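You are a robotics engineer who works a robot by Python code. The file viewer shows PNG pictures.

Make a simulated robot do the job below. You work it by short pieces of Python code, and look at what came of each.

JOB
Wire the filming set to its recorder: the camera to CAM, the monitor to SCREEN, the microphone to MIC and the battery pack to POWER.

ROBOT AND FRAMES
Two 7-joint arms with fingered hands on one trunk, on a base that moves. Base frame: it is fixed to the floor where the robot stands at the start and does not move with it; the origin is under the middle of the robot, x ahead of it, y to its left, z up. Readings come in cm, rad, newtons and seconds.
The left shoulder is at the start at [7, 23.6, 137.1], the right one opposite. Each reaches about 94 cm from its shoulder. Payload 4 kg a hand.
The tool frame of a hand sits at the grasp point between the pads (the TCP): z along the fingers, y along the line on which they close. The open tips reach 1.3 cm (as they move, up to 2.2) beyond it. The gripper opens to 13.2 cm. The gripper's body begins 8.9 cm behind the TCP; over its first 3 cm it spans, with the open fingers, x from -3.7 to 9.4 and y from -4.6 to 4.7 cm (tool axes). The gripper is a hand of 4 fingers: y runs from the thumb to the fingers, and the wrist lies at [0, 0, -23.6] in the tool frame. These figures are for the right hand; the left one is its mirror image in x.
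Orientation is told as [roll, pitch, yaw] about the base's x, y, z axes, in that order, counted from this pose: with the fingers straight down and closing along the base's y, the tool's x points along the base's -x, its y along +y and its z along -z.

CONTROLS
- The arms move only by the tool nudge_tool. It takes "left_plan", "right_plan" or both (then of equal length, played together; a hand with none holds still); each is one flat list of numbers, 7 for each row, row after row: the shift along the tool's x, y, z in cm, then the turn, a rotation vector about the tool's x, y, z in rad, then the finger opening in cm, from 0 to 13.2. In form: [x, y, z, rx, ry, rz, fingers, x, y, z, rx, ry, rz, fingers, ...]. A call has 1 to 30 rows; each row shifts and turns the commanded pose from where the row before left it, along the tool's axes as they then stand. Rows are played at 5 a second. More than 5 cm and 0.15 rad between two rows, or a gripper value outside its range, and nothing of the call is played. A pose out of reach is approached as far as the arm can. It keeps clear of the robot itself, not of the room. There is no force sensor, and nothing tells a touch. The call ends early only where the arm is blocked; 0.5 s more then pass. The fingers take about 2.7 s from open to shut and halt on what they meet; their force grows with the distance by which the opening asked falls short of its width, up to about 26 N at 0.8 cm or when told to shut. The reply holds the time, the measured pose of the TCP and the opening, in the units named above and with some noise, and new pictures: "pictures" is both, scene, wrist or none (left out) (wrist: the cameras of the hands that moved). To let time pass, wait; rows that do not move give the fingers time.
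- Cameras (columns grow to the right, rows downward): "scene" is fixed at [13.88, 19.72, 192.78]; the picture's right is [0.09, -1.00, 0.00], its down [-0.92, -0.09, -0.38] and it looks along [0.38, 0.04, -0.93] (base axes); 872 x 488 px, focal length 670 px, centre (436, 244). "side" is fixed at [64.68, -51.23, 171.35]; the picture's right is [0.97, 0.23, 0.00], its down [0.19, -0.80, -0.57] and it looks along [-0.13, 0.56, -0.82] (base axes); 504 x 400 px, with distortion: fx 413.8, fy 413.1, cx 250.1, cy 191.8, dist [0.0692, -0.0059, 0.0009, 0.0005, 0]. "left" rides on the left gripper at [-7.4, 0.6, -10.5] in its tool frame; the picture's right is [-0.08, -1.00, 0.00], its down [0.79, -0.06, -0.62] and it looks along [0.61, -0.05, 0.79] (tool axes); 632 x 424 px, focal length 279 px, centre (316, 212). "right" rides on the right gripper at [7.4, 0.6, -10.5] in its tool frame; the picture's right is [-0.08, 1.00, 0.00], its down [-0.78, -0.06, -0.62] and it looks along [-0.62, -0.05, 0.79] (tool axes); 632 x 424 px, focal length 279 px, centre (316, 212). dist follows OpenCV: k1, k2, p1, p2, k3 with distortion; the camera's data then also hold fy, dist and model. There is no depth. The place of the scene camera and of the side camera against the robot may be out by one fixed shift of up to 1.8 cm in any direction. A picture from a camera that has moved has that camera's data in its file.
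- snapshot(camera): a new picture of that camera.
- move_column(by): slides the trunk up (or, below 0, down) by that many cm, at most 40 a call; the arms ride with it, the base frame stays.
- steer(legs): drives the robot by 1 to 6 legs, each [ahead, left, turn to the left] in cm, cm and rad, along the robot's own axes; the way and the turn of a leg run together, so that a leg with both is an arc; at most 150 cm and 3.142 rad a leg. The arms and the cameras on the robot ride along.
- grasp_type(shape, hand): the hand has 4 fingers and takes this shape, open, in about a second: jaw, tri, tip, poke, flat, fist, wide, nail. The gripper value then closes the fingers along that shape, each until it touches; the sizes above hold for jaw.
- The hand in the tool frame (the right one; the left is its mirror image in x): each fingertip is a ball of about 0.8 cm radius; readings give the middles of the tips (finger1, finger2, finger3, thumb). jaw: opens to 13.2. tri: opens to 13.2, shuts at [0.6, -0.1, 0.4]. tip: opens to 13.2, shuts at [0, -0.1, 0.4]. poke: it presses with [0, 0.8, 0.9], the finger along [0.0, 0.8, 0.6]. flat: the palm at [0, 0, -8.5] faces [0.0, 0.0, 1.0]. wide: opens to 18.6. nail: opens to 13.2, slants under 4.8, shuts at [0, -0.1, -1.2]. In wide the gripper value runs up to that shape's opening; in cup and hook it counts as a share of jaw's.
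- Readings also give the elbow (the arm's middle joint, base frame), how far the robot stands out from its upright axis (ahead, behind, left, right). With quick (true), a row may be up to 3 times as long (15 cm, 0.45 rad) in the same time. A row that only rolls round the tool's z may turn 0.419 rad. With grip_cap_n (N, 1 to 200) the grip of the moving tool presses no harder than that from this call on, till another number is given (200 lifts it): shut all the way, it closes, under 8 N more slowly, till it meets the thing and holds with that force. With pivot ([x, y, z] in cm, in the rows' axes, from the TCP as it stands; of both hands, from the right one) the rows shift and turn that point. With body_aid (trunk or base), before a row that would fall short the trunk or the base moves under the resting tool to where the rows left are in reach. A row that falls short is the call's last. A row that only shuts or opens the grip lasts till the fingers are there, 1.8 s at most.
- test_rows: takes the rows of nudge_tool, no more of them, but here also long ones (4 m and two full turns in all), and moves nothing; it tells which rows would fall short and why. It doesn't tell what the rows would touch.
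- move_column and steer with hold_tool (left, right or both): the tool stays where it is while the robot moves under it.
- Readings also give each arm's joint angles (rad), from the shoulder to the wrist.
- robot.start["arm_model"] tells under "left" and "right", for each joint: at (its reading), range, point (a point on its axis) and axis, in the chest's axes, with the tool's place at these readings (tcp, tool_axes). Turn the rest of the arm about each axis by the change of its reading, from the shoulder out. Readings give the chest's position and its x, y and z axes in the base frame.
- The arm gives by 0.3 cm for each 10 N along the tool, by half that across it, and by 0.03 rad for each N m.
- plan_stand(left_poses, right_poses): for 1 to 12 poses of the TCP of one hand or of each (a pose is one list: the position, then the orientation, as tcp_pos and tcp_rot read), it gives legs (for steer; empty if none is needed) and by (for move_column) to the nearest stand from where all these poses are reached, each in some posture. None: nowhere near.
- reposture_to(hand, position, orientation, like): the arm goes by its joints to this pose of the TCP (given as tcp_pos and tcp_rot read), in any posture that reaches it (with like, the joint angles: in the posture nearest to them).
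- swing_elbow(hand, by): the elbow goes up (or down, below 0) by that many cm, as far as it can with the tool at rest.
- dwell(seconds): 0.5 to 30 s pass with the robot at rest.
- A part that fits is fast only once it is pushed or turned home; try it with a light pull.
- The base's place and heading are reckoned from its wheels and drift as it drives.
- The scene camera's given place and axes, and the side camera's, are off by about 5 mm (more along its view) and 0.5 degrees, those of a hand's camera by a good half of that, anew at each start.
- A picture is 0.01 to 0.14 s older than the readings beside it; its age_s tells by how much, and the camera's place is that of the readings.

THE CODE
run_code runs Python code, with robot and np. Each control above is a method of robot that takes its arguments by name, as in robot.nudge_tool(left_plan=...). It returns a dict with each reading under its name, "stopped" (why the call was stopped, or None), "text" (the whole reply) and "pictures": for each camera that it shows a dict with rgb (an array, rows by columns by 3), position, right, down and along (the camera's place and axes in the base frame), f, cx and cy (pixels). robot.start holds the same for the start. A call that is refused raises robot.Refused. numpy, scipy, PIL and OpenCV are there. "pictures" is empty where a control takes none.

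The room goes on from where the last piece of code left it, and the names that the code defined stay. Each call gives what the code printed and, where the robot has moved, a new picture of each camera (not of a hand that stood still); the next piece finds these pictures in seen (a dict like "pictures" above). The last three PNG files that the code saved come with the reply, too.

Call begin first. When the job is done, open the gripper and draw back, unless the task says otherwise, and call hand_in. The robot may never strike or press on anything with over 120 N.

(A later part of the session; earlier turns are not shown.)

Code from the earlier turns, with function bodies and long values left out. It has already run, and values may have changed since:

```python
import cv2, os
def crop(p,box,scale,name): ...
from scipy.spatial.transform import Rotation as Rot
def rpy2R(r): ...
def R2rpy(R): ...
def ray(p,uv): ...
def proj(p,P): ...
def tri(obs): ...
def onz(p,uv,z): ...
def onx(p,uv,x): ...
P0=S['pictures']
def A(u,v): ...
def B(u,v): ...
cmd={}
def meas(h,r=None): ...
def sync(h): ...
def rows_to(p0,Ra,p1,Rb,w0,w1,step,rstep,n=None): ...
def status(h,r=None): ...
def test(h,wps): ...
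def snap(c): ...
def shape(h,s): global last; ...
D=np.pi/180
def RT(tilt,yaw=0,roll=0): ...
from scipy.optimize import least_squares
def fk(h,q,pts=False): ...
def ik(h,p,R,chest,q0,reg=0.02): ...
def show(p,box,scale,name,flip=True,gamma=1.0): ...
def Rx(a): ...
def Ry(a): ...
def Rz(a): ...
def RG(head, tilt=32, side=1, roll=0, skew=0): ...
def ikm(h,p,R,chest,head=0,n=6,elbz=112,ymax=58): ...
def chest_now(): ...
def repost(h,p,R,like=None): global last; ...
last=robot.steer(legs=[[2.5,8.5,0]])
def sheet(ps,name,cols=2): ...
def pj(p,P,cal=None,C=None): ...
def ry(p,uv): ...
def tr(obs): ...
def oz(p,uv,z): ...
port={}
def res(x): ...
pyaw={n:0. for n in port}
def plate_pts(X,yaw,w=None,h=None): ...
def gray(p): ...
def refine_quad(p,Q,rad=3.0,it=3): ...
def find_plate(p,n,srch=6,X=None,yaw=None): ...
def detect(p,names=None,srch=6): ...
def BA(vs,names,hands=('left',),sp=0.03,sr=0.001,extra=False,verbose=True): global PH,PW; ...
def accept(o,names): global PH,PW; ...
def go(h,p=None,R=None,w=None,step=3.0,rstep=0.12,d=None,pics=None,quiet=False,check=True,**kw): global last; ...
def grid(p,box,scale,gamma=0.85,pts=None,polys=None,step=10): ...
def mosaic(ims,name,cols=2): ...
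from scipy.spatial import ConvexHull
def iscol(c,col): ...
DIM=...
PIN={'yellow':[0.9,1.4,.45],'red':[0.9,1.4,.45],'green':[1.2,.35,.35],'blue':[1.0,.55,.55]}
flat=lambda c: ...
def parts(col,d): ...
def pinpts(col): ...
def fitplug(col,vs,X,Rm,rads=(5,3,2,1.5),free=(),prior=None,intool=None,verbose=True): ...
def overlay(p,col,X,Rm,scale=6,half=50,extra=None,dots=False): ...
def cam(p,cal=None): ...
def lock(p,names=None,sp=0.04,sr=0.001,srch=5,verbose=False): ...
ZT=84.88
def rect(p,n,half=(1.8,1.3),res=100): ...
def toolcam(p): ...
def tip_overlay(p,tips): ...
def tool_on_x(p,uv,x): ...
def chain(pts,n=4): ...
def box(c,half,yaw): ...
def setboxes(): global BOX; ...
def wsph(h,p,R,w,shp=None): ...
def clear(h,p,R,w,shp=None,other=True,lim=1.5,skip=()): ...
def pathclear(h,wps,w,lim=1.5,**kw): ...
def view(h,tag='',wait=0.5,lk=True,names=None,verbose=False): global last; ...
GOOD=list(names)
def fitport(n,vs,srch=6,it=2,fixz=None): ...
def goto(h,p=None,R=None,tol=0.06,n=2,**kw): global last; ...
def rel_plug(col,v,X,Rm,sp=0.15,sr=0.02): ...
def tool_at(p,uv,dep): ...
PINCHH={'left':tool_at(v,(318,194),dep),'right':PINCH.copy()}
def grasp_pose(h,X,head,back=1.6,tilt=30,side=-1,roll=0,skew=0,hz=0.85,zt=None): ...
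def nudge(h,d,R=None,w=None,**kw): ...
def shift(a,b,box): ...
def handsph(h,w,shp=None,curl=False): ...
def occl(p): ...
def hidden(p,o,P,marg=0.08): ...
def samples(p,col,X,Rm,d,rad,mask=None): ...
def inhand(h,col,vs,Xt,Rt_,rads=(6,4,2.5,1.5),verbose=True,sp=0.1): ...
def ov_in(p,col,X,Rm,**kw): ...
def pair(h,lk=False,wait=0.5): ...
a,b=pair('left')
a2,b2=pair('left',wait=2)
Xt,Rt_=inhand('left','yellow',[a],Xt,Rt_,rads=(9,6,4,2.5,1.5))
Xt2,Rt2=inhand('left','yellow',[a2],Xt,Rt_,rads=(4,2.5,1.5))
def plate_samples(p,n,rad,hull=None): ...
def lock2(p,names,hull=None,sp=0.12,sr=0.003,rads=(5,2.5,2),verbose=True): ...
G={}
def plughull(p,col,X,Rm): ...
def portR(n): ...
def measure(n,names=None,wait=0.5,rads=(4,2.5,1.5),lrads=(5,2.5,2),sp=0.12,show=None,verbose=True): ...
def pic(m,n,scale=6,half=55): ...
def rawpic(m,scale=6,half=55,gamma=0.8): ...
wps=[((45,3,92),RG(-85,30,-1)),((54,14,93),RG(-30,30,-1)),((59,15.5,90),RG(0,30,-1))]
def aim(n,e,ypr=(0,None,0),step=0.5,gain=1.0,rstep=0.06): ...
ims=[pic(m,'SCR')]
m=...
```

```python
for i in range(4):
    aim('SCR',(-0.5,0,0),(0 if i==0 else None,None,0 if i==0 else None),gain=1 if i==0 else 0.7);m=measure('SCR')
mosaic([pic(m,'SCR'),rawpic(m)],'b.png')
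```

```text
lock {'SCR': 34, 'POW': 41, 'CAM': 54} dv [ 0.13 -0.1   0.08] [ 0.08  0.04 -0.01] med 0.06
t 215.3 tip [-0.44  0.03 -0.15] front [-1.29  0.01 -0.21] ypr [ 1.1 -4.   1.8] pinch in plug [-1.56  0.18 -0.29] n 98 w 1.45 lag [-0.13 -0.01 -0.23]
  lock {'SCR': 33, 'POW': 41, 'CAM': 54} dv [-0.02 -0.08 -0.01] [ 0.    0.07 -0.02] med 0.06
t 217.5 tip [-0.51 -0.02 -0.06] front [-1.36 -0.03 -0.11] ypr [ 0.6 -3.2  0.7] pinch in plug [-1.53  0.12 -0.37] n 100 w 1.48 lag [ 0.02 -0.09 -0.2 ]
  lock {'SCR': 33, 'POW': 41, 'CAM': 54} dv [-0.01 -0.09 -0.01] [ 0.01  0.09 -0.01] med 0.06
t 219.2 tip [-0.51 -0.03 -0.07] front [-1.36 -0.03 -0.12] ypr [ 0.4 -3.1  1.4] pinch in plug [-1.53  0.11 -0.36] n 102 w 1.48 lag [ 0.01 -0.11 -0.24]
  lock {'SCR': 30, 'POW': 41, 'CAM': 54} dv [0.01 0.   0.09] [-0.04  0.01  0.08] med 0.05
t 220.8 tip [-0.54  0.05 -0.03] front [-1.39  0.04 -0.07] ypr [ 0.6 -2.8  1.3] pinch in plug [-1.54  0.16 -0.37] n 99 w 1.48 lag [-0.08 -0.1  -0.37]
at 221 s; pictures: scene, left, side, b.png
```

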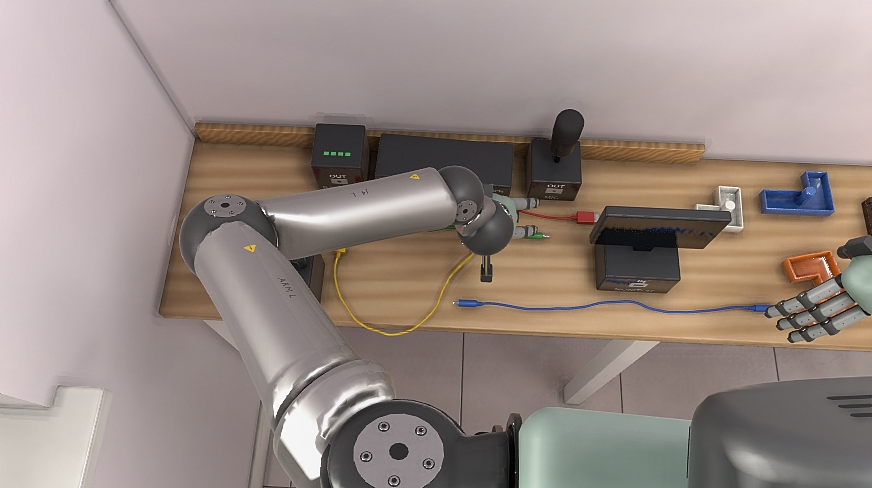

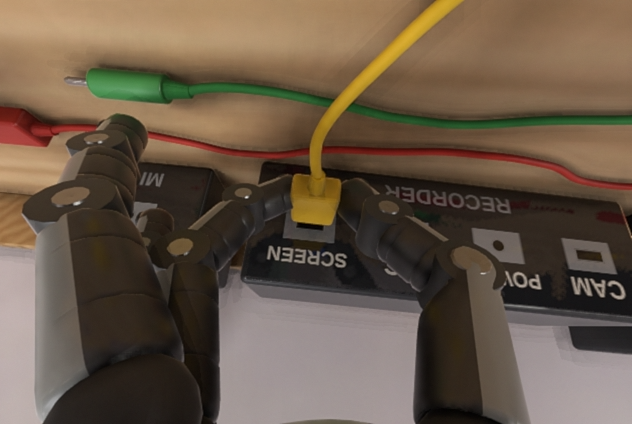

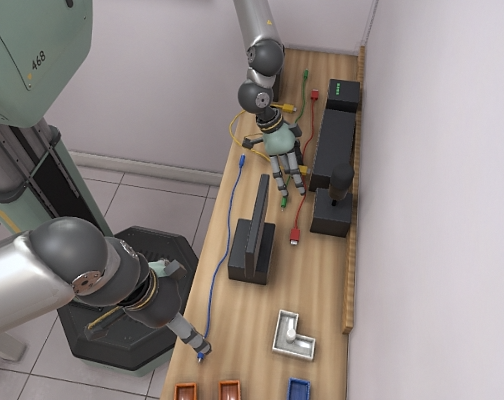

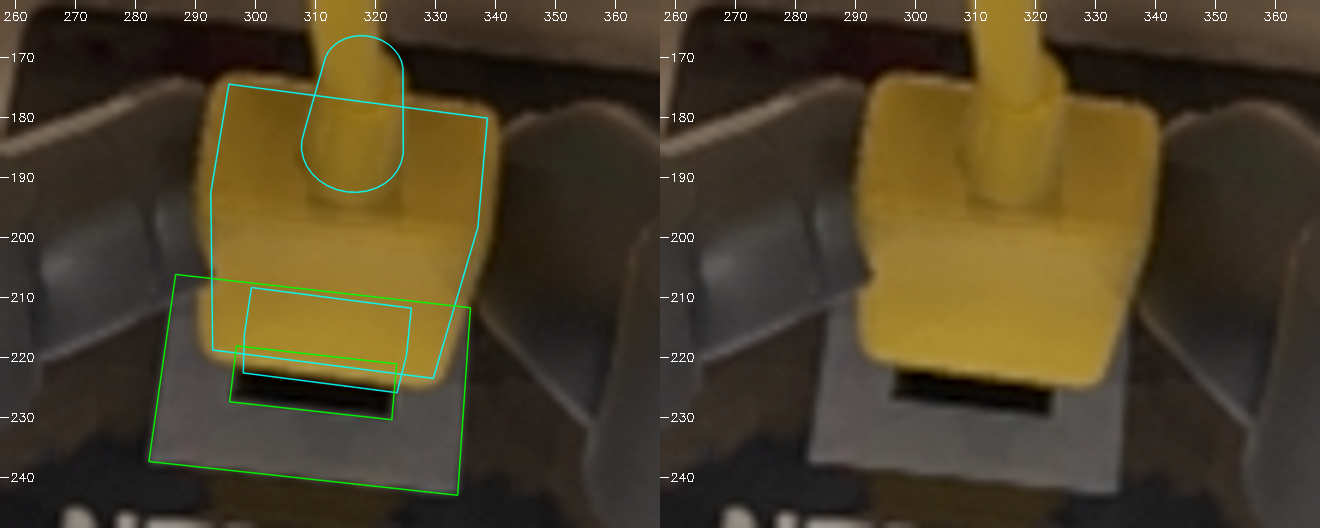

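```python
ims=[]
aim('SCR',(-0.15,0,0.02),(None,None,None));m=measure('SCR');ims.append(rawpic(m,4))
for i in range(3):
    nudge('left',(0.25,0,0),quiet=True);m=measure('SCR');ims.append(rawpic(m,4))
mosaic(ims,'b.png')
```

```text
lock {'SCR': 29, 'MIC': 2, 'POW': 48, 'CAM': 54} dv [-0.03 -0.13  0.01] [0.07 0.08 0.02] med 0.06
t 225.2 tip [-0.17  0.    0.12] front [-1.02 -0.    0.08] ypr [ 0.3 -2.8  0.8] pinch in plug [-1.52  0.14 -0.47] n 99 w 1.48 lag [-0.02  0.02 -0.27]
  lock {'SCR': 27, 'MIC': 7, 'POW': 50, 'CAM': 51} dv [ 0.03 -0.05  0.03] [0.07 0.09 0.01] med 0.06
t 226.4 tip [-0.01 -0.02  0.12] front [-0.86 -0.01  0.07] ypr [-0.8 -3.5 -0.2] pinch in plug [-1.48  0.22 -0.34] n 102 w 1.49 lag [-0.13  0.04 -0.18]
  lock {'SCR': 28, 'MIC': 3, 'POW': 52, 'CAM': 47} dv [-0.06 -0.07  0.07] [-0.03  0.09  0.08] med 0.07
t 227.6 tip [ 0.06 -0.02  0.12] front [-0.79 -0.02  0.07] ypr [-0.3 -3.4 -0.1] pinch in plug [-1.57  0.27 -0.4 ] n 102 w 1.5 lag [-0.3   0.08 -0.28]
  lock {'SCR': 28, 'MIC': 5, 'POW': 53, 'CAM': 42} dv [ 0.07 -0.14  0.04] [ 0.07  0.1  -0.1 ] med 0.06
t 228.5 tip [ 0.16 -0.02  0.13] front [-0.69 -0.01  0.06] ypr [-0.4 -4.7 -0.2] pinch in plug [-1.37  0.03 -0.5 ] n 103 w 1.5 lag [-0.36 -0.06 -0.39]
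at 228 s; pictures: scene, left, side, b.png
```

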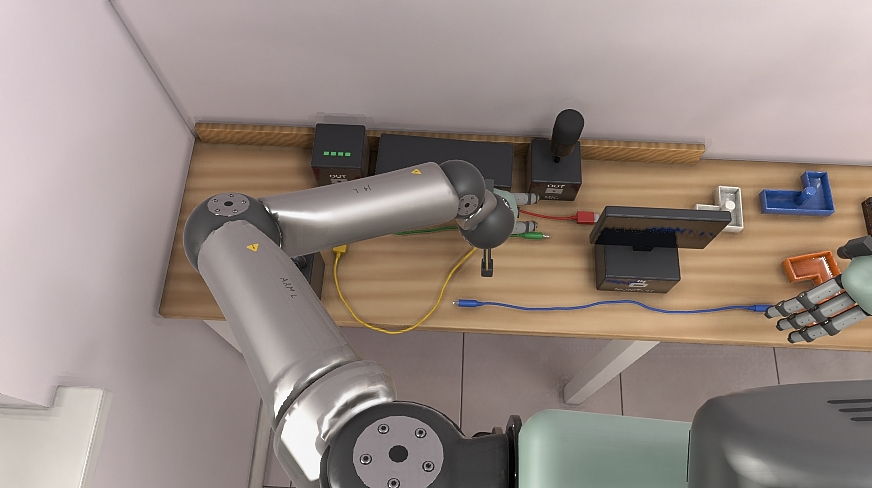

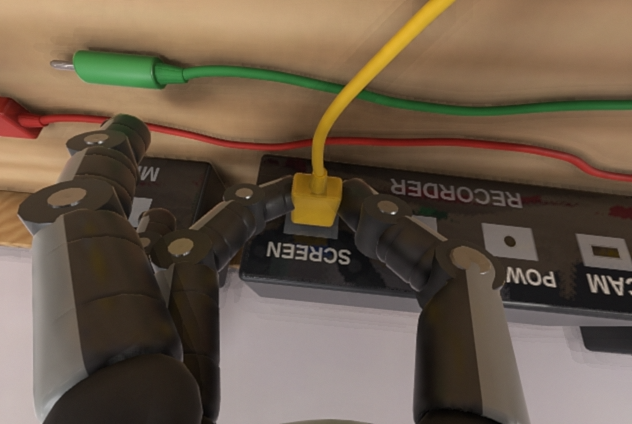

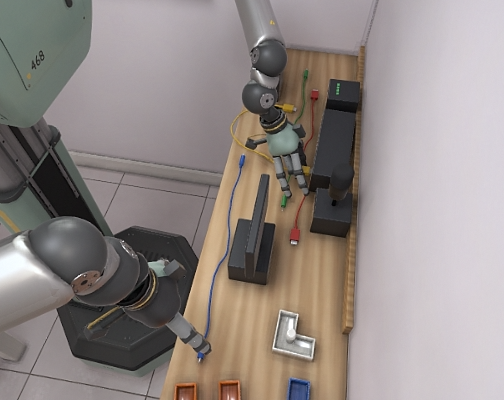

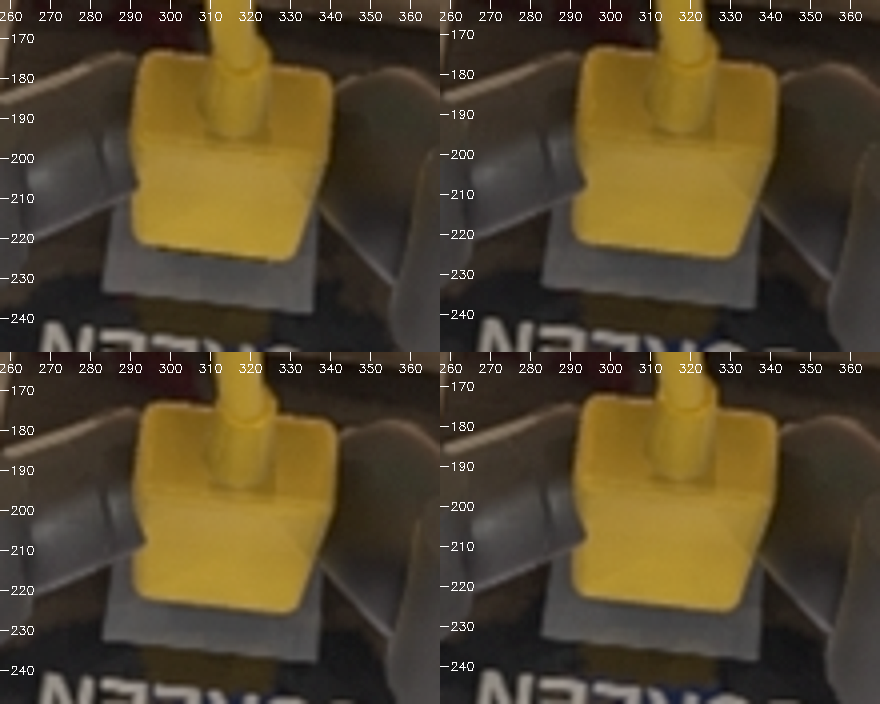

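```python
nudge('left',(-0.8,0,0),quiet=True);m=measure('SCR')
for i in range(2):
    aim('SCR',(-0.25,0,-0.02),(None,None,None),gain=0.8);m=measure('SCR')
ims=[]
for i in range(3):
    nudge('left',(0.25,0,0),quiet=True);m=measure('SCR');ims.append(rawpic(m,4))
mosaic(ims,'b.png',3)
```

```text
lock {'SCR': 26, 'MIC': 10, 'POW': 52, 'CAM': 51} dv [-0.08 -0.1  -0.03] [-0.04  0.13  0.09] med 0.06
t 229.6 tip [ 0.13 -0.02  0.12] front [-0.72 -0.01  0.08] ypr [-0.3 -2.5 -0.3] pinch in plug [-1.69  0.17 -0.26] n 99 w 1.45 lag [ 0.21  0.02 -0.01]
  lock {'SCR': 30, 'POW': 43, 'CAM': 54} dv [-0.01 -0.09 -0.02] [-0.02  0.09  0.  ] med 0.06
t 230.7 tip [-0.43  0.01  0.05] front [-1.28  0.01 -0.  ] ypr [ 0.  -3.4 -0.2] pinch in plug [-1.57  0.15 -0.49] n 98 w 1.48 lag [ 0.01 -0.01 -0.24]
  lock {'SCR': 29, 'POW': 44, 'CAM': 54} dv [ 0.01 -0.13  0.02] [-0.06  0.07  0.  ] med 0.06
t 232.5 tip [-0.32  0.06 -0.02] front [-1.16  0.06 -0.07] ypr [ 0.1 -3.2 -0.2] pinch in plug [-1.6   0.01 -0.33] n 97 w 1.49 lag [-0.08 -0.04 -0.14]
  lock {'SCR': 26, 'POW': 46, 'CAM': 54} dv [ 0.   -0.12  0.  ] [-0.01  0.1   0.05] med 0.07
t 233.5 tip [-0.12  0.11 -0.  ] front [-0.97  0.11 -0.05] ypr [ 0.  -3.1 -0.2] pinch in plug [-1.58  0.14 -0.36] n 94 w 1.49 lag [-0.11  0.11 -0.11]
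  lock {'SCR': 25, 'MIC': 1, 'POW': 50, 'CAM': 51} dv [-0.04  0.01  0.02] [0.02 0.18 0.01] med 0.07
t 234.7 tip [-0.04  0.07  0.11] front [-0.89  0.09  0.05] ypr [-1.4 -4.2  0.6] pinch in plug [-1.54  0.18 -0.54] n 104 w 1.44 lag [-0.16  0.06 -0.22]
  lock {'SCR': 26, 'MIC': 5, 'POW': 51, 'CAM': 46} dv [-0.02 -0.11 -0.  ] [0.03 0.15 0.03] med 0.07
t 235.9 tip [0.04 0.04 0.12] front [-0.81  0.06  0.03] ypr [-1.9 -5.7  0.5] pinch in plug [-1.55  0.12 -0.4 ] n 108 w 1.33 lag [-0.35  0.1  -0.12]
at 236 s; pictures: scene, side, b.png
```

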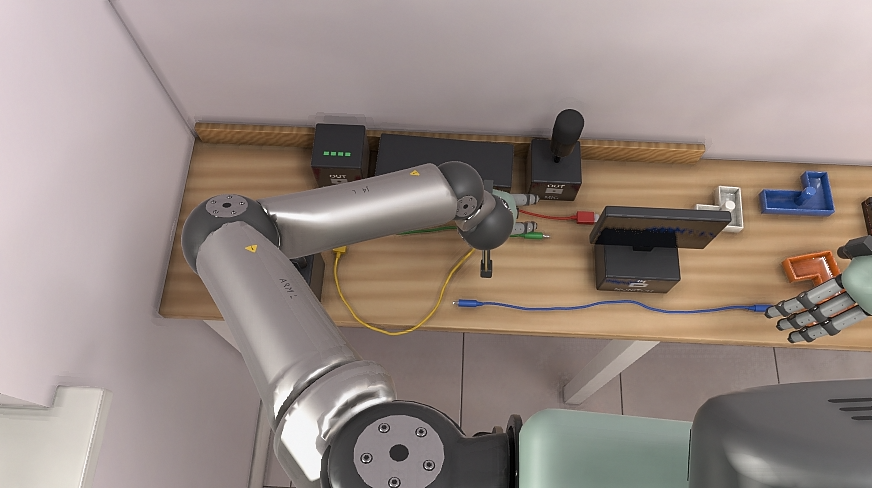

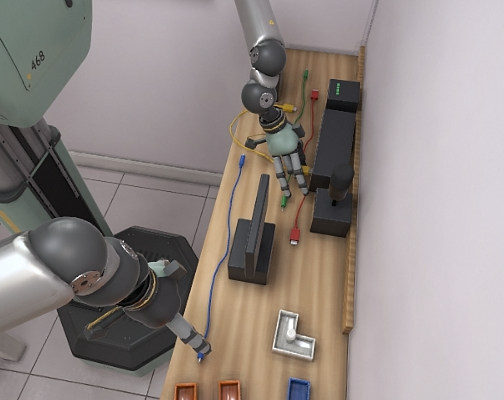

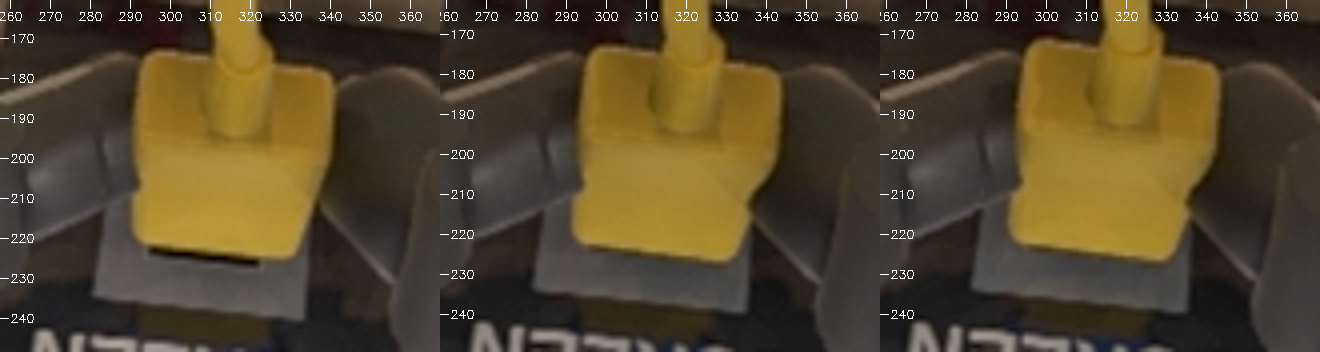

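```python
ims=[]
nudge('left',(0.0,-0.12,0.12),quiet=True);m=measure('SCR');ims.append(rawpic(m,4))
for i in range(2):
    nudge('left',(0.25,0,0),quiet=True);m=measure('SCR');ims.append(rawpic(m,4));print(last['left_fingertips'])
mosaic(ims,'b.png',3)
```

```text
lock {'SCR': 26, 'MIC': 10, 'POW': 53, 'CAM': 46} dv [-0.01  0.04  0.01] [ 0.    0.18 -0.02] med 0.07
t 236.9 tip [0.1  0.03 0.1 ] front [-0.75  0.05  0.04] ypr [-1.4 -4.3  0.6] pinch in plug [-1.49  0.16 -0.38] n 103 w 1.35 lag [-0.26  0.09 -0.18]
  lock {'SCR': 24, 'MIC': 12, 'POW': 54, 'CAM': 41} dv [ 0.04 -0.1  -0.01] [-0.09  0.1   0.03] med 0.07
t 238.0 tip [0.14 0.02 0.12] front [-0.7   0.04  0.06] ypr [-1.3 -4.1  0.4] pinch in plug [-1.34  0.   -0.38] n 100 w 1.37 lag [-0.38  0.05 -0.14]
[[-2.34, 7.84, 0.4], [0.0, 1.43, 0.51], [2.31, 7.73, 0.43], [-0.02, -1.36, 0.38]]
  lock {'SCR': 22, 'MIC': 12, 'POW': 54, 'CAM': 38} dv [ 0.04 -0.08  0.05] [-0.01  0.1  -0.05] med 0.08
t 239.0 tip [0.24 0.01 0.12] front [-0.61  0.04  0.05] ypr [-1.4 -4.8  0.5] pinch in plug [-1.27  0.06 -0.36] n 104 w 1.36 lag [-0.45  0.09 -0.2 ]
[[-2.34, 7.84, 0.4], [0.0, 1.43, 0.51], [2.31, 7.73, 0.43], [-0.02, -1.36, 0.38]]
at 239 s; pictures: scene, side, b.png
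```

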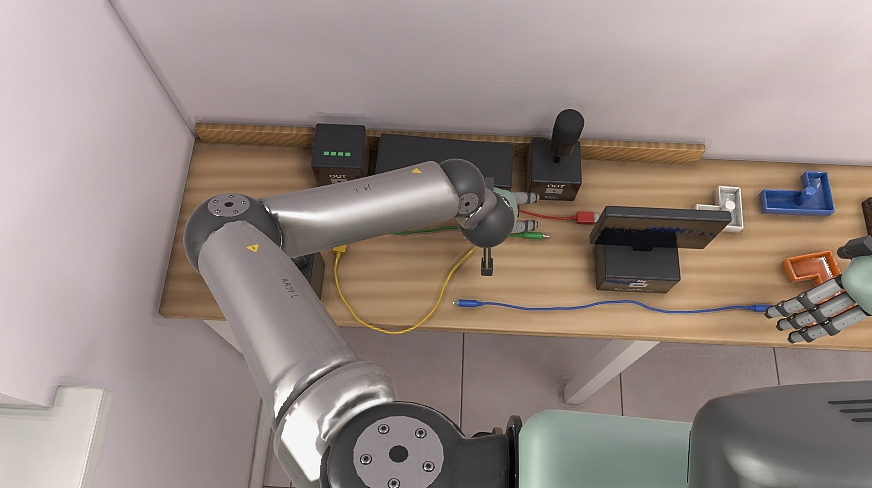

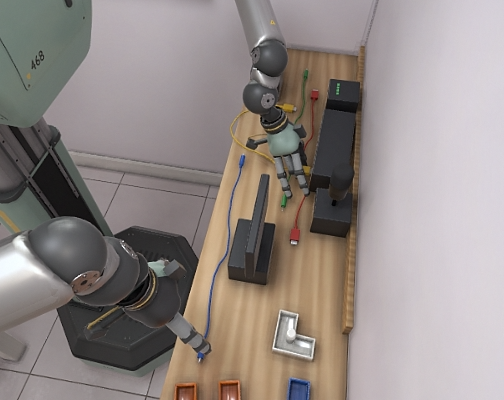

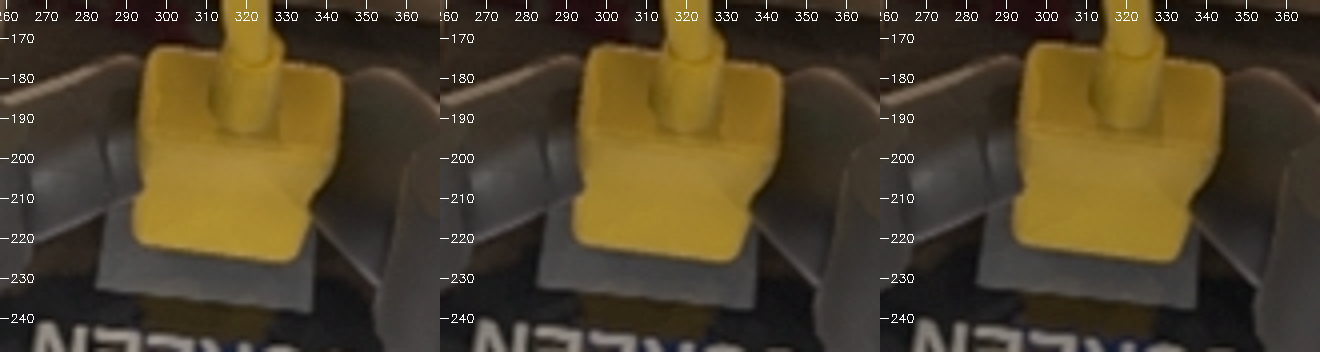

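```python
status('left')
nudge('left',(-0.4,0,0));m=measure('SCR')
go('left',w=3.0,quiet=True);vr=view('left',lk=False,wait=1.0);status('left')
lock2(vr,G['names'],plughull(vr,'yellow',m['X'],m['R']))
nudge('left',(-1.0,0,3.5),step=1);v2=view('left',lk=False);lock2(v2,G['names'],plughull(v2,'yellow',m['X'],m['R']))
go('left',(63,17,99),RG(0,5,-1),w=8);v3=view('left',lk=False);lock2(v3,G['names'],plughull(v3,'yellow',m['X'],m['R']))
X,Rm,d=fitplug('yellow',[vr,v2,v3],m['X'],m['R'],rads=(6,4,2.5,1.5));print(portR('SCR').T@(X-port['SCR']))
mosaic([overlay(p,'yellow',X,Rm,5,45) for p in (vr,v2,v3)],'b.png',3)
```

```text
left t 239.0 pos [62.81 15.75 89.11] rot [0.055, 0.511, -3.117] w 1.36 err [-0.45  0.09 -0.2 ] rerr [ 0.   0.7 -0.3] elb [38.54, 44.65, 124.5] q [1.096, 0.754, -1.635, 1.852, -0.841, -0.822, 0.789]  
left t 239.6 pos [62.73 15.74 89.05] rot [0.057, 0.514, -3.116] w 1.36 err [-0.13  0.08 -0.26] rerr [-0.1  0.5 -0.3] elb [38.54, 44.65, 124.5] q [1.094, 0.756, -1.635, 1.859, -0.841, -0.831, 0.794]  
  lock {'SCR': 23, 'MIC': 11, 'POW': 54, 'CAM': 40} dv [-0.04 -0.05  0.05] [-0.01  0.15 -0.05] med 0.06
t 240.1 tip [0.22 0.02 0.23] front [-0.62  0.03  0.1 ] ypr [-0.8 -8.6  0.5] pinch in plug [-1.47  0.07 -0.37] n 82 w 1.36 lag [-0.14  0.07 -0.27]
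left t 242.8 pos [62.73 15.68 89.19] rot [0.059, 0.52, -3.114] w 3.05 err [-0.13  0.02 -0.12] rerr [-0.2  0.1 -0.3] elb [39.11, 44.54, 124.78] q [1.094, 0.756, -1.635, 1.859, -0.838, -0.833, 0.794]  
  lock {'SCR': 29, 'MIC': 2, 'POW': 52, 'CAM': 38} dv [-0.08 -0.06 -0.07] [-0.04  0.17 -0.12] med 0.08
left t 243.9 pos [61.89 15.63 92.56] rot [0.06, 0.519, -3.113] w 3.05 err [ 0.03 -0.03 -0.25] rerr [-0.2  0.2 -0.3] elb [39.32, 45.12, 126.6] q [1.15, 0.777, -1.604, 1.955, -0.991, -0.829, 0.932]  
  lock {'SCR': 30, 'MIC': 41, 'POW': 48, 'CAM': 50} dv [-0.05 -0.09  0.03] [-0.05  0.06 -0.06] med 0.06
left t 245.8 pos [63.08 17.03 98.94] rot [0.001, 0.088, 3.14] w 7.81 err [ 0.08  0.03 -0.06] rerr [-0.1 -0.  -0.1] elb [44.42, 40.4, 134.31] q [1.482, 0.609, -1.662, 1.665, -1.389, -0.164, 1.045]  
  lock {'SCR': 10, 'MIC': 37, 'POW': 38, 'CAM': 40} dv [-0.05 -0.07  0.03] [ 0.03 -0.16 -0.06] med 0.13
yellow X [64.69 15.54 88.89] ypr [-0.66 -3.49  0.64] n [106, 93, 80] med|r| 0.16 sd [0.01 0.   0.  ] [0.23 0.13 0.11] 
[-0.56  0.03  0.05]
at 246 s; pictures: scene, left, side, b.png
```

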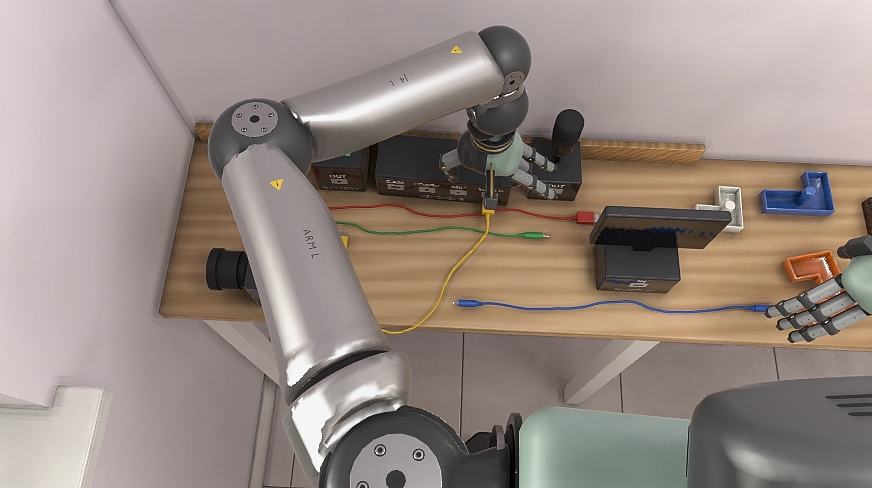

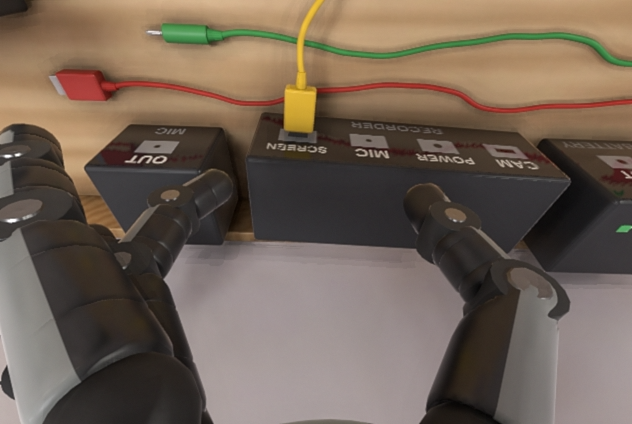

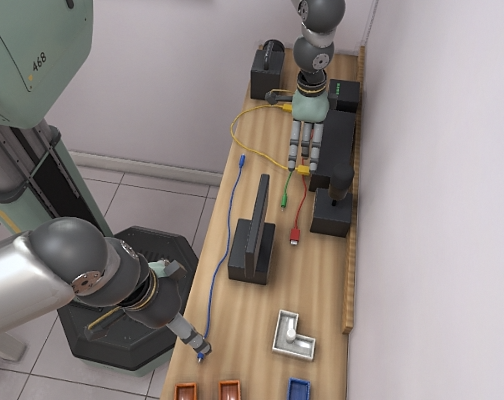

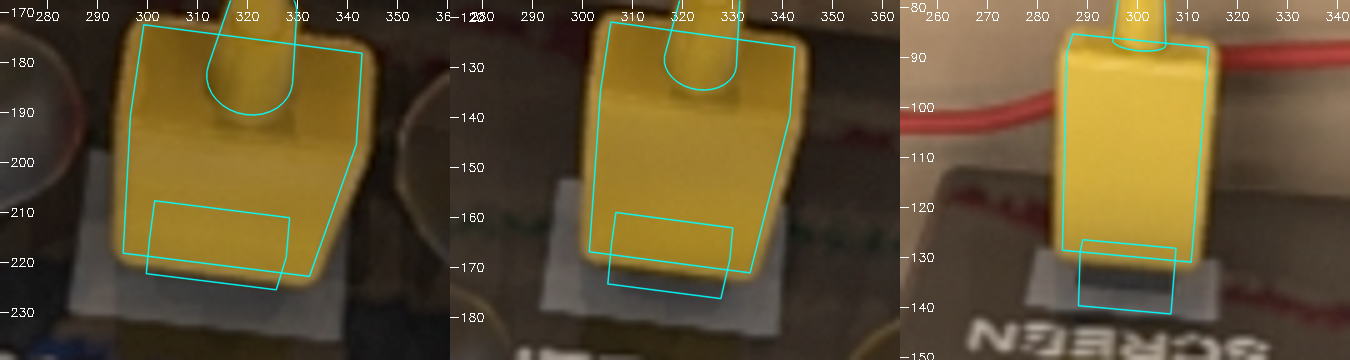

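```python
sc0=P0['scene'];sd0=P0['side']
print('rec',shift(sd0,seen['side'],(322,150,356,195)),'mic',shift(sd0,seen['side'],(325,205,352,240)),'mon',shift(sd0,seen['side'],(226,245,275,288)))
print('rec scene',shift(sc0,seen['scene'],(372,165,440,200)))
mosaic([grid(v3,(260,60,340,160),8,0.7)],'b.png',1)
```

```text
rec [-0.07 -0.07] mic [-0.   -0.03] mon [ 0.17 -0.16]
rec scene [-0.03  0.02]
at 246 s; pictures: b.png
```

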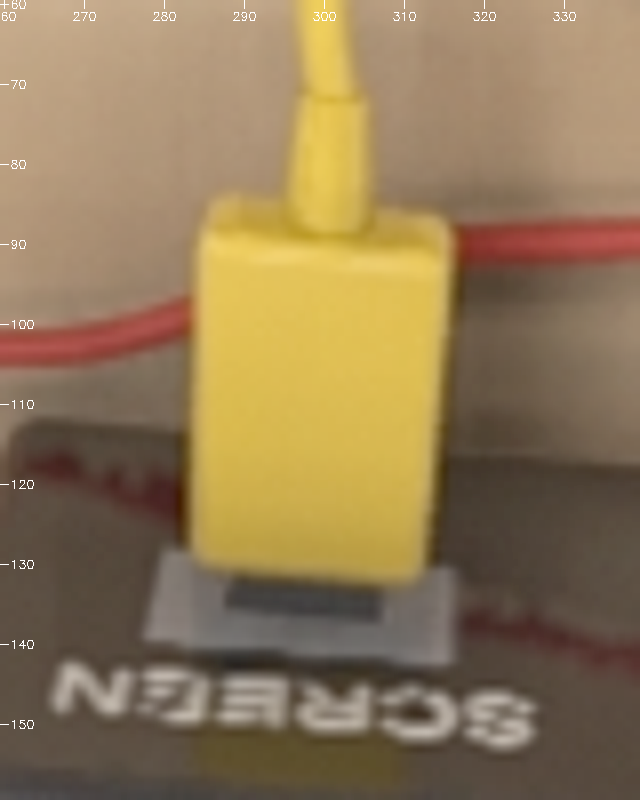

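```python
Xp,Rp_=X.copy(),Rm.copy()
R=RG(0,30,-1);c=Xp+Rp_@np.array([-1.9,0,-0.15]);tp=c-R@PINCHH['left']
print(pathclear('left',[(tp+[-1,0,3.5],R),(tp,R)],3.4))
go('left',tp+[-1,0,3.5],R,w=3.4);goto('left',tp,R,step=1)
v=view('left',lk=False);lock2(v,G['names'],plughull(v,'yellow',Xp,Rp_))
def truepose(p):
    t,R=p['tcp']
    if 'dv' not in p: return t,R
    dR=Rot.from_rotvec(p['dv'][3:]).as_matrix();o=cam(p)[0];return o+dR@(t-(o-p['dv'][:3])),dR@R
t,Rt=truepose(v);print('pinch in plug',Rp_.T@(t+Rt@PINCHH['left']-Xp))
nudge('left',tp-t,quiet=True)
go('left',w=0,quiet=True);G['X']=Rt.T@(Xp-tp);G['R']=Rt.T@Rp_
m=measure('SCR',wait=1.0);ims=[rawpic(m,4)]
for d in (0.6,0.4):
    nudge('left',(d,0,0),step=0.3);m=measure('SCR');ims.append(rawpic(m,4))
mosaic(ims,'b.png',3)
```

```text
[]
left t 247.6 pos [61.31 15.49 92.82] rot [0.002, 0.523, -3.139] w 3.43 err [ 0.09 -0.06 -0.01] rerr [-0.1  0.   0.1] elb [41.78, 43.15, 129.95] q [1.335, 0.7, -1.847, 1.969, -0.995, -0.817, 1.105]  
left t 250.9 pos [62.17 15.46 89.34] rot [0.002, 0.523, -3.141] w 3.33 err [-0.05 -0.09  0.01] rerr [-0.1  0.  -0. ] elb [41.82, 42.81, 128.34] q [1.283, 0.682, -1.871, 1.881, -0.871, -0.82, 0.99]  
  lock {'SCR': 31, 'POW': 52, 'CAM': 53} dv [-0.03 -0.01 -0.02] [-0.04  0.06  0.02] med 0.06
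pinch in plug [-2.   -0.11 -0.17]
  lock {'SCR': 27, 'MIC': 10, 'POW': 52, 'CAM': 53} dv [-0.02 -0.08  0.03] [-0.12  0.03 -0.09] med 0.07
t 254.4 tip [0.48 0.04 0.06] front [-0.37  0.03  0.  ] ypr [ 0.1 -3.6  1.6] pinch in plug [-2.1   0.04 -0.12] n 89 w 1.69 lag [-0.08  0.02 -0.07]
left t 255.3 pos [62.23 15.72 89.13] rot [0.003, 0.517, 3.14] w 1.73 err [-0.69  0.06 -0.22] rerr [-0.1  0.4 -0.2] elb [41.74, 42.9, 128.25] q [1.285, 0.684, -1.869, 1.869, -0.866, -0.805, 0.974]  
  lock {'SCR': 28, 'MIC': 7, 'POW': 52, 'CAM': 54} dv [-0.03  0.05  0.06] [-0.    0.05 -0.1 ] med 0.06
t 255.8 tip [0.4  0.02 0.08] front [-0.45  0.02  0.01] ypr [-0.2 -4.8  1.9] pinch in plug [-2.06  0.21 -0.23] n 98 w 1.73 lag [-0.69  0.06 -0.23]
left t 256.7 pos [62.56 15.47 89.14] rot [0.004, 0.514, 3.14] w 1.73 err [-0.76 -0.19 -0.21] rerr [-0.2  0.6 -0.2] elb [42.11, 42.56, 128.17] q [1.283, 0.679, -1.866, 1.857, -0.862, -0.798, 0.967]  
  lock {'SCR': 27, 'MIC': 14, 'POW': 54, 'CAM': 42} dv [-0.26  0.5  -0.01] [-0.01  0.16 -1.64] med 0.05
t 257.2 tip [0.45 0.   0.08] front [-0.4   0.03  0.  ] ypr [-2.1 -4.9  1.7] pinch in plug [-1.96  0.06 -0.19] n 98 w 1.73 lag [-0.71 -0.14 -0.1 ]
at 257 s; pictures: scene, left, side, b.png
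```

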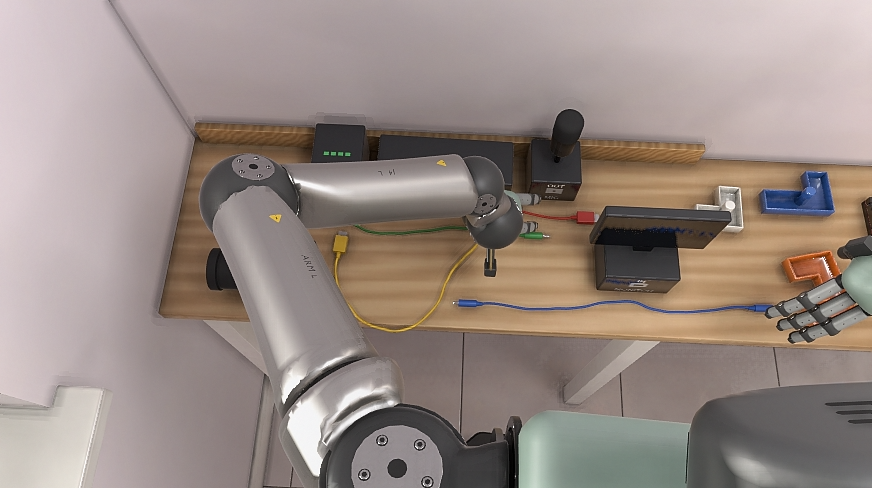

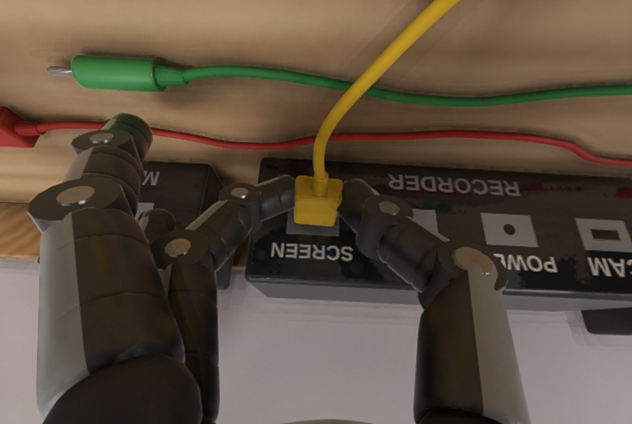

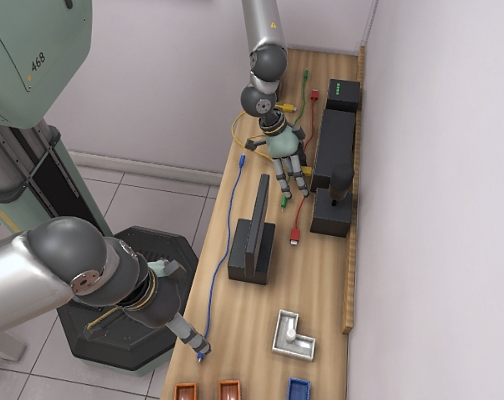

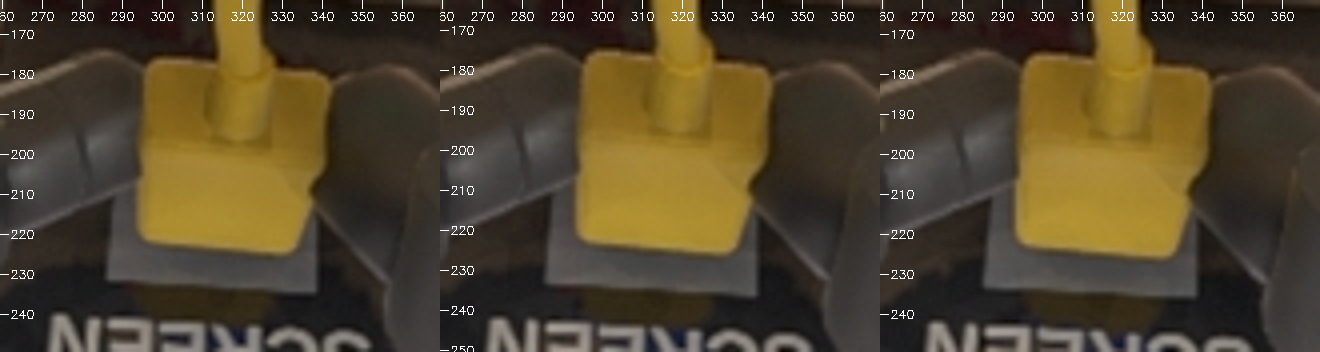

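```python
nudge('left',(-0.65,-0.1,0));m=measure('SCR',sp=0.5)
go('left',w=3.2,quiet=True)
nudge('left',(-1.0,0,3.5),step=1);v2=view('left',lk=False)
go('left',(61,22,99),RG(0,10,-1),w=6);v3=view('left',lk=False)
go('left',(66,26,106),RG(0,0,-1));v4=view('left',lk=False)
REC=['SCR','MIC','POW','CAM']
def refit_dev(group,vs,hulls=None,rads=(8,4,2),others=(),verbose=True):
    """rigid refit (x, y, yaw) of a device from plate edges; the views' poses are taken from the readings (and from other, unmoved plates)"""
    for i,p in enumerate(vs):
        p.pop('dv',None)
        if others: lock2(p,others,None if hulls is None else hulls[i],sp=0.06,sr=0.0015,verbose=False)
    P0_={n:port[n].copy() for n in group};y0={n:pyaw[n] for n in group};c0=np.mean([port[n] for n in group],0)
    for rad in rads:
        ob=[(p,cam(p),sum([plate_samples(p,n,rad,None if hulls is None else hulls[i]) for n in group],[])) for i,p in enumerate(vs)]
        ob=[(p,C,np.array([s[0] for s in ss]),np.array([s[1] for s in ss]),np.array([s[2] for s in ss])) for p,C,ss in ob if len(ss)>5]
        c=np.mean([port[n] for n in group],0)
        T=lambda P,x:(P-c)@Rz(x[3]/D).T+c+x[:3]
        f=lambda x:np.concatenate([((pj(p,T(P,x),C=C)-Q)*N).sum(1)/0.5 for p,C,P,N,Q in ob]+[[x[2]/0.01,x[3]/0.05]])
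        s=least_squares(f,np.zeros(4),loss='cauchy',f_scale=rad,x_scale=[.1,.1,.1,.01])
        for n in group: port[n]=T(port[n],s.x);pyaw[n]+=s.x[3]
    if verbose: print(group,'moved',np.mean([port[n] for n in group],0)-c0,'yaw %.2f'%(pyaw[group[0]]/D),[len(o[2]) for o in ob],'med %.2f'%(np.median(abs(s.fun))*.5),[port[n] for n in group])
    setboxes()
refit_dev(REC,[v2,v3],others=['mic','bat'])
mosaic([grid(v4,(100,60,560,260),3,0.7,step=20)],'b.png',1)
```

```text
left t 257.8 pos [62.5  15.43 89.28] rot [0.003, 0.523, -3.139] w 1.73 err [-0.17 -0.13 -0.07] rerr [-0.1  0.   0.1] elb [42.1, 43.0, 128.34] q [1.281, 0.681, -1.864, 1.869, -0.867, -0.812, 0.977]  
  lock {'SCR': 26, 'MIC': 14, 'POW': 53, 'CAM': 47} dv [-0.37  0.55  0.11] [-0.06  0.08 -1.69] med 0.06
t 258.3 tip [0.47 0.01 0.07] front [-0.38  0.03  0.02] ypr [-1.7 -3.3  1.9] pinch in plug [-2.18  0.03 -0.07] n 85 w 1.73 lag [-0.18 -0.13 -0.07]
left t 261.3 pos [61.62 15.53 92.92] rot [-0.007, 0.521, 3.138] w 3.09 err [-0.05 -0.03  0.07] rerr [ 0.3  0.1 -0. ] elb [42.26, 43.17, 129.63] q [1.325, 0.7, -1.812, 1.963, -1.033, -0.815, 1.107]  
left t 262.9 pos [60.88 21.82 98.95] rot [0.001, 0.173, -3.139] w 5.84 err [-0.12 -0.18 -0.05] rerr [-0.1  0.1  0.1] elb [41.3, 45.55, 136.26] q [1.522, 0.785, -1.761, 1.861, -1.276, -0.253, 1.054]  
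left t 264.6 pos [ 65.78  25.85 105.91] rot [-0.003, -0.005, 3.139] w 5.87 err [-0.22 -0.15 -0.09] rerr [ 0.2  0.3 -0.1] elb [42.91, 42.47, 143.97] q [1.843, 0.66, -2.009, 1.541, -1.311, 0.222, 0.86]  
['SCR', 'MIC', 'POW', 'CAM'] moved [ 0.04 -0.12  0.06] yaw 1.53 [167, 138] med 0.16 [array([65.53, 15.39, 88.9 ]), array([65.37, 20.81, 88.91]), array([65.21, 26.22, 88.92]), array([65.05, 31.63, 88.93])]
at 265 s; pictures: scene, left, side, b.png
```

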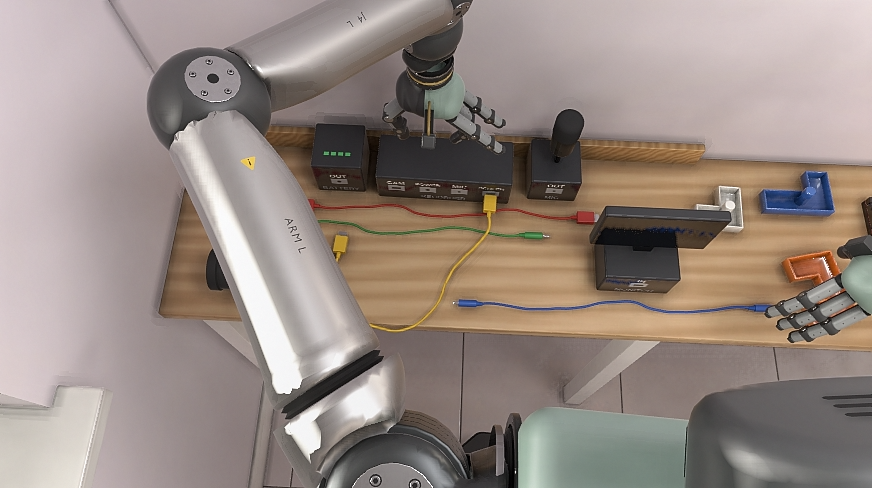

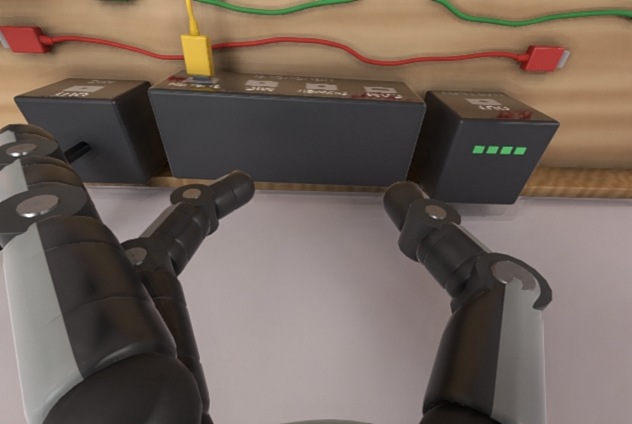

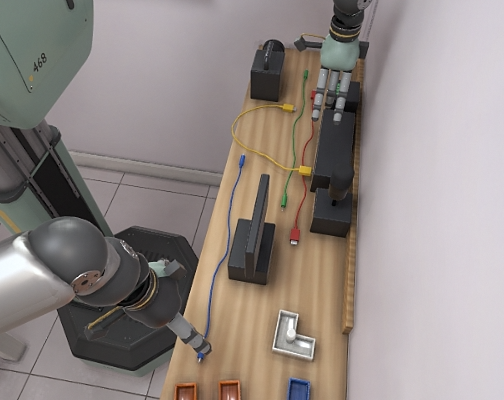

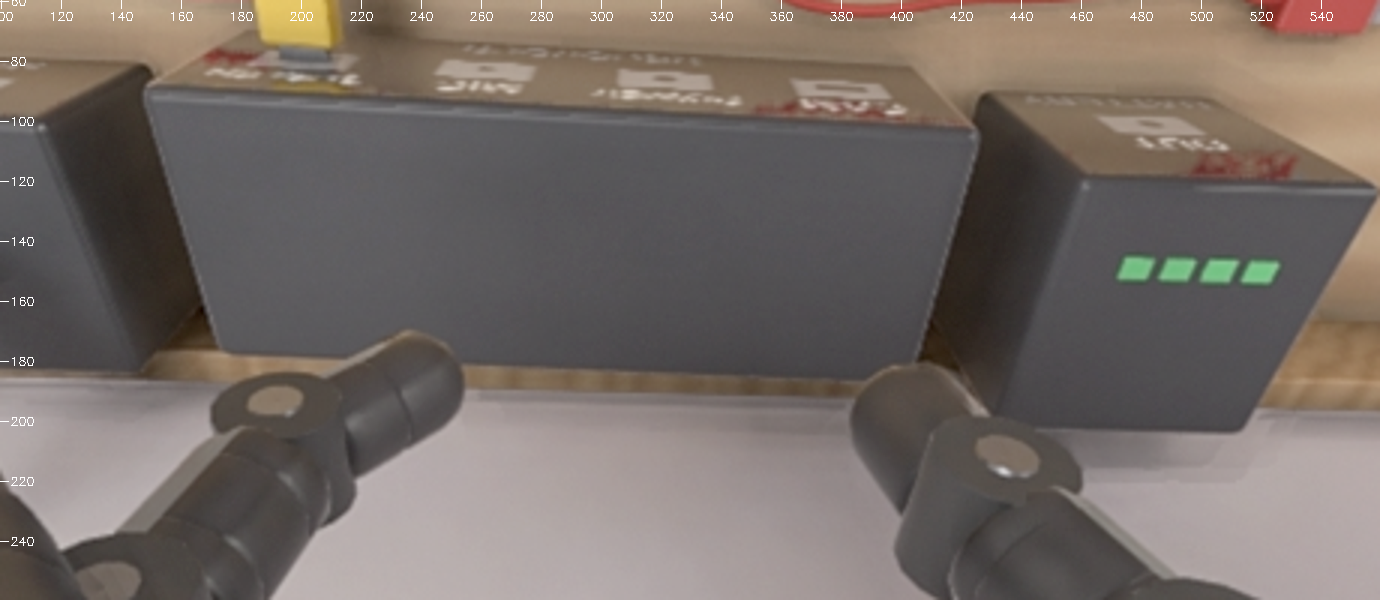

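```python
for uv in [(150,89),(425,104),(173,176),(405,187)]: print('rec',oz(v4,uv,92.0))
for uv in [(461,120),(558,121),(430,201),(514,203)]: print('bat',oz(v4,uv,93.5),oz(v4,uv,94))
for uv in [(114,101),(148,183)]: print('mic',oz(v4,uv,91.8))
for uv in [(545,166),(600,167)]: print('rail foot',oz(v4,uv,ZT))
for uv in [(545,186),(160,176),(545,197),(160,185)]: print('rail top',oz(v4,uv,89),oz(v4,uv,90))
print(tr([(v4,(461,120)),(v3,(0,0))]) if 0 else '')
mosaic([grid(v4,(500,140,632,220),5,0.7),grid(seen['side'],(300,60,380,260),5,0.7)],'b.png',2)
```

```text
rec [65.74 12.45 92.  ]
rec [65.16 35.01 92.  ]
rec [73.87 12.41 92.  ]
rec [73.39 35.62 92.  ]
bat [65.77 37.73 93.5 ] [65.61 37.45 94.  ]
bat [65.23 45.69 93.5 ] [65.08 45.23 94.  ]
bat [73.9 37.9 93.5] [73.56 37.61 94.  ]
bat [73.5  46.38 93.5 ] [73.17 45.9  94.  ]
mic [67.    9.09 91.8 ]
mic [75.02  9.61 91.8 ]
rail foot [73.36 55.46 84.88]
rail foot [72.96 62.5  84.88]
rail top [73.88 52.95 89.  ] [73.31 51.92 90.  ]
rail top [75.88  9.38 89.  ] [75.24  9.97 90.  ]
rail top [75.35 53.85 89.  ] [74.73 52.79 90.  ]
rail top [77.09  9.08 89.  ] [76.4   9.68 90.  ]
at 265 s; pictures: b.png
```

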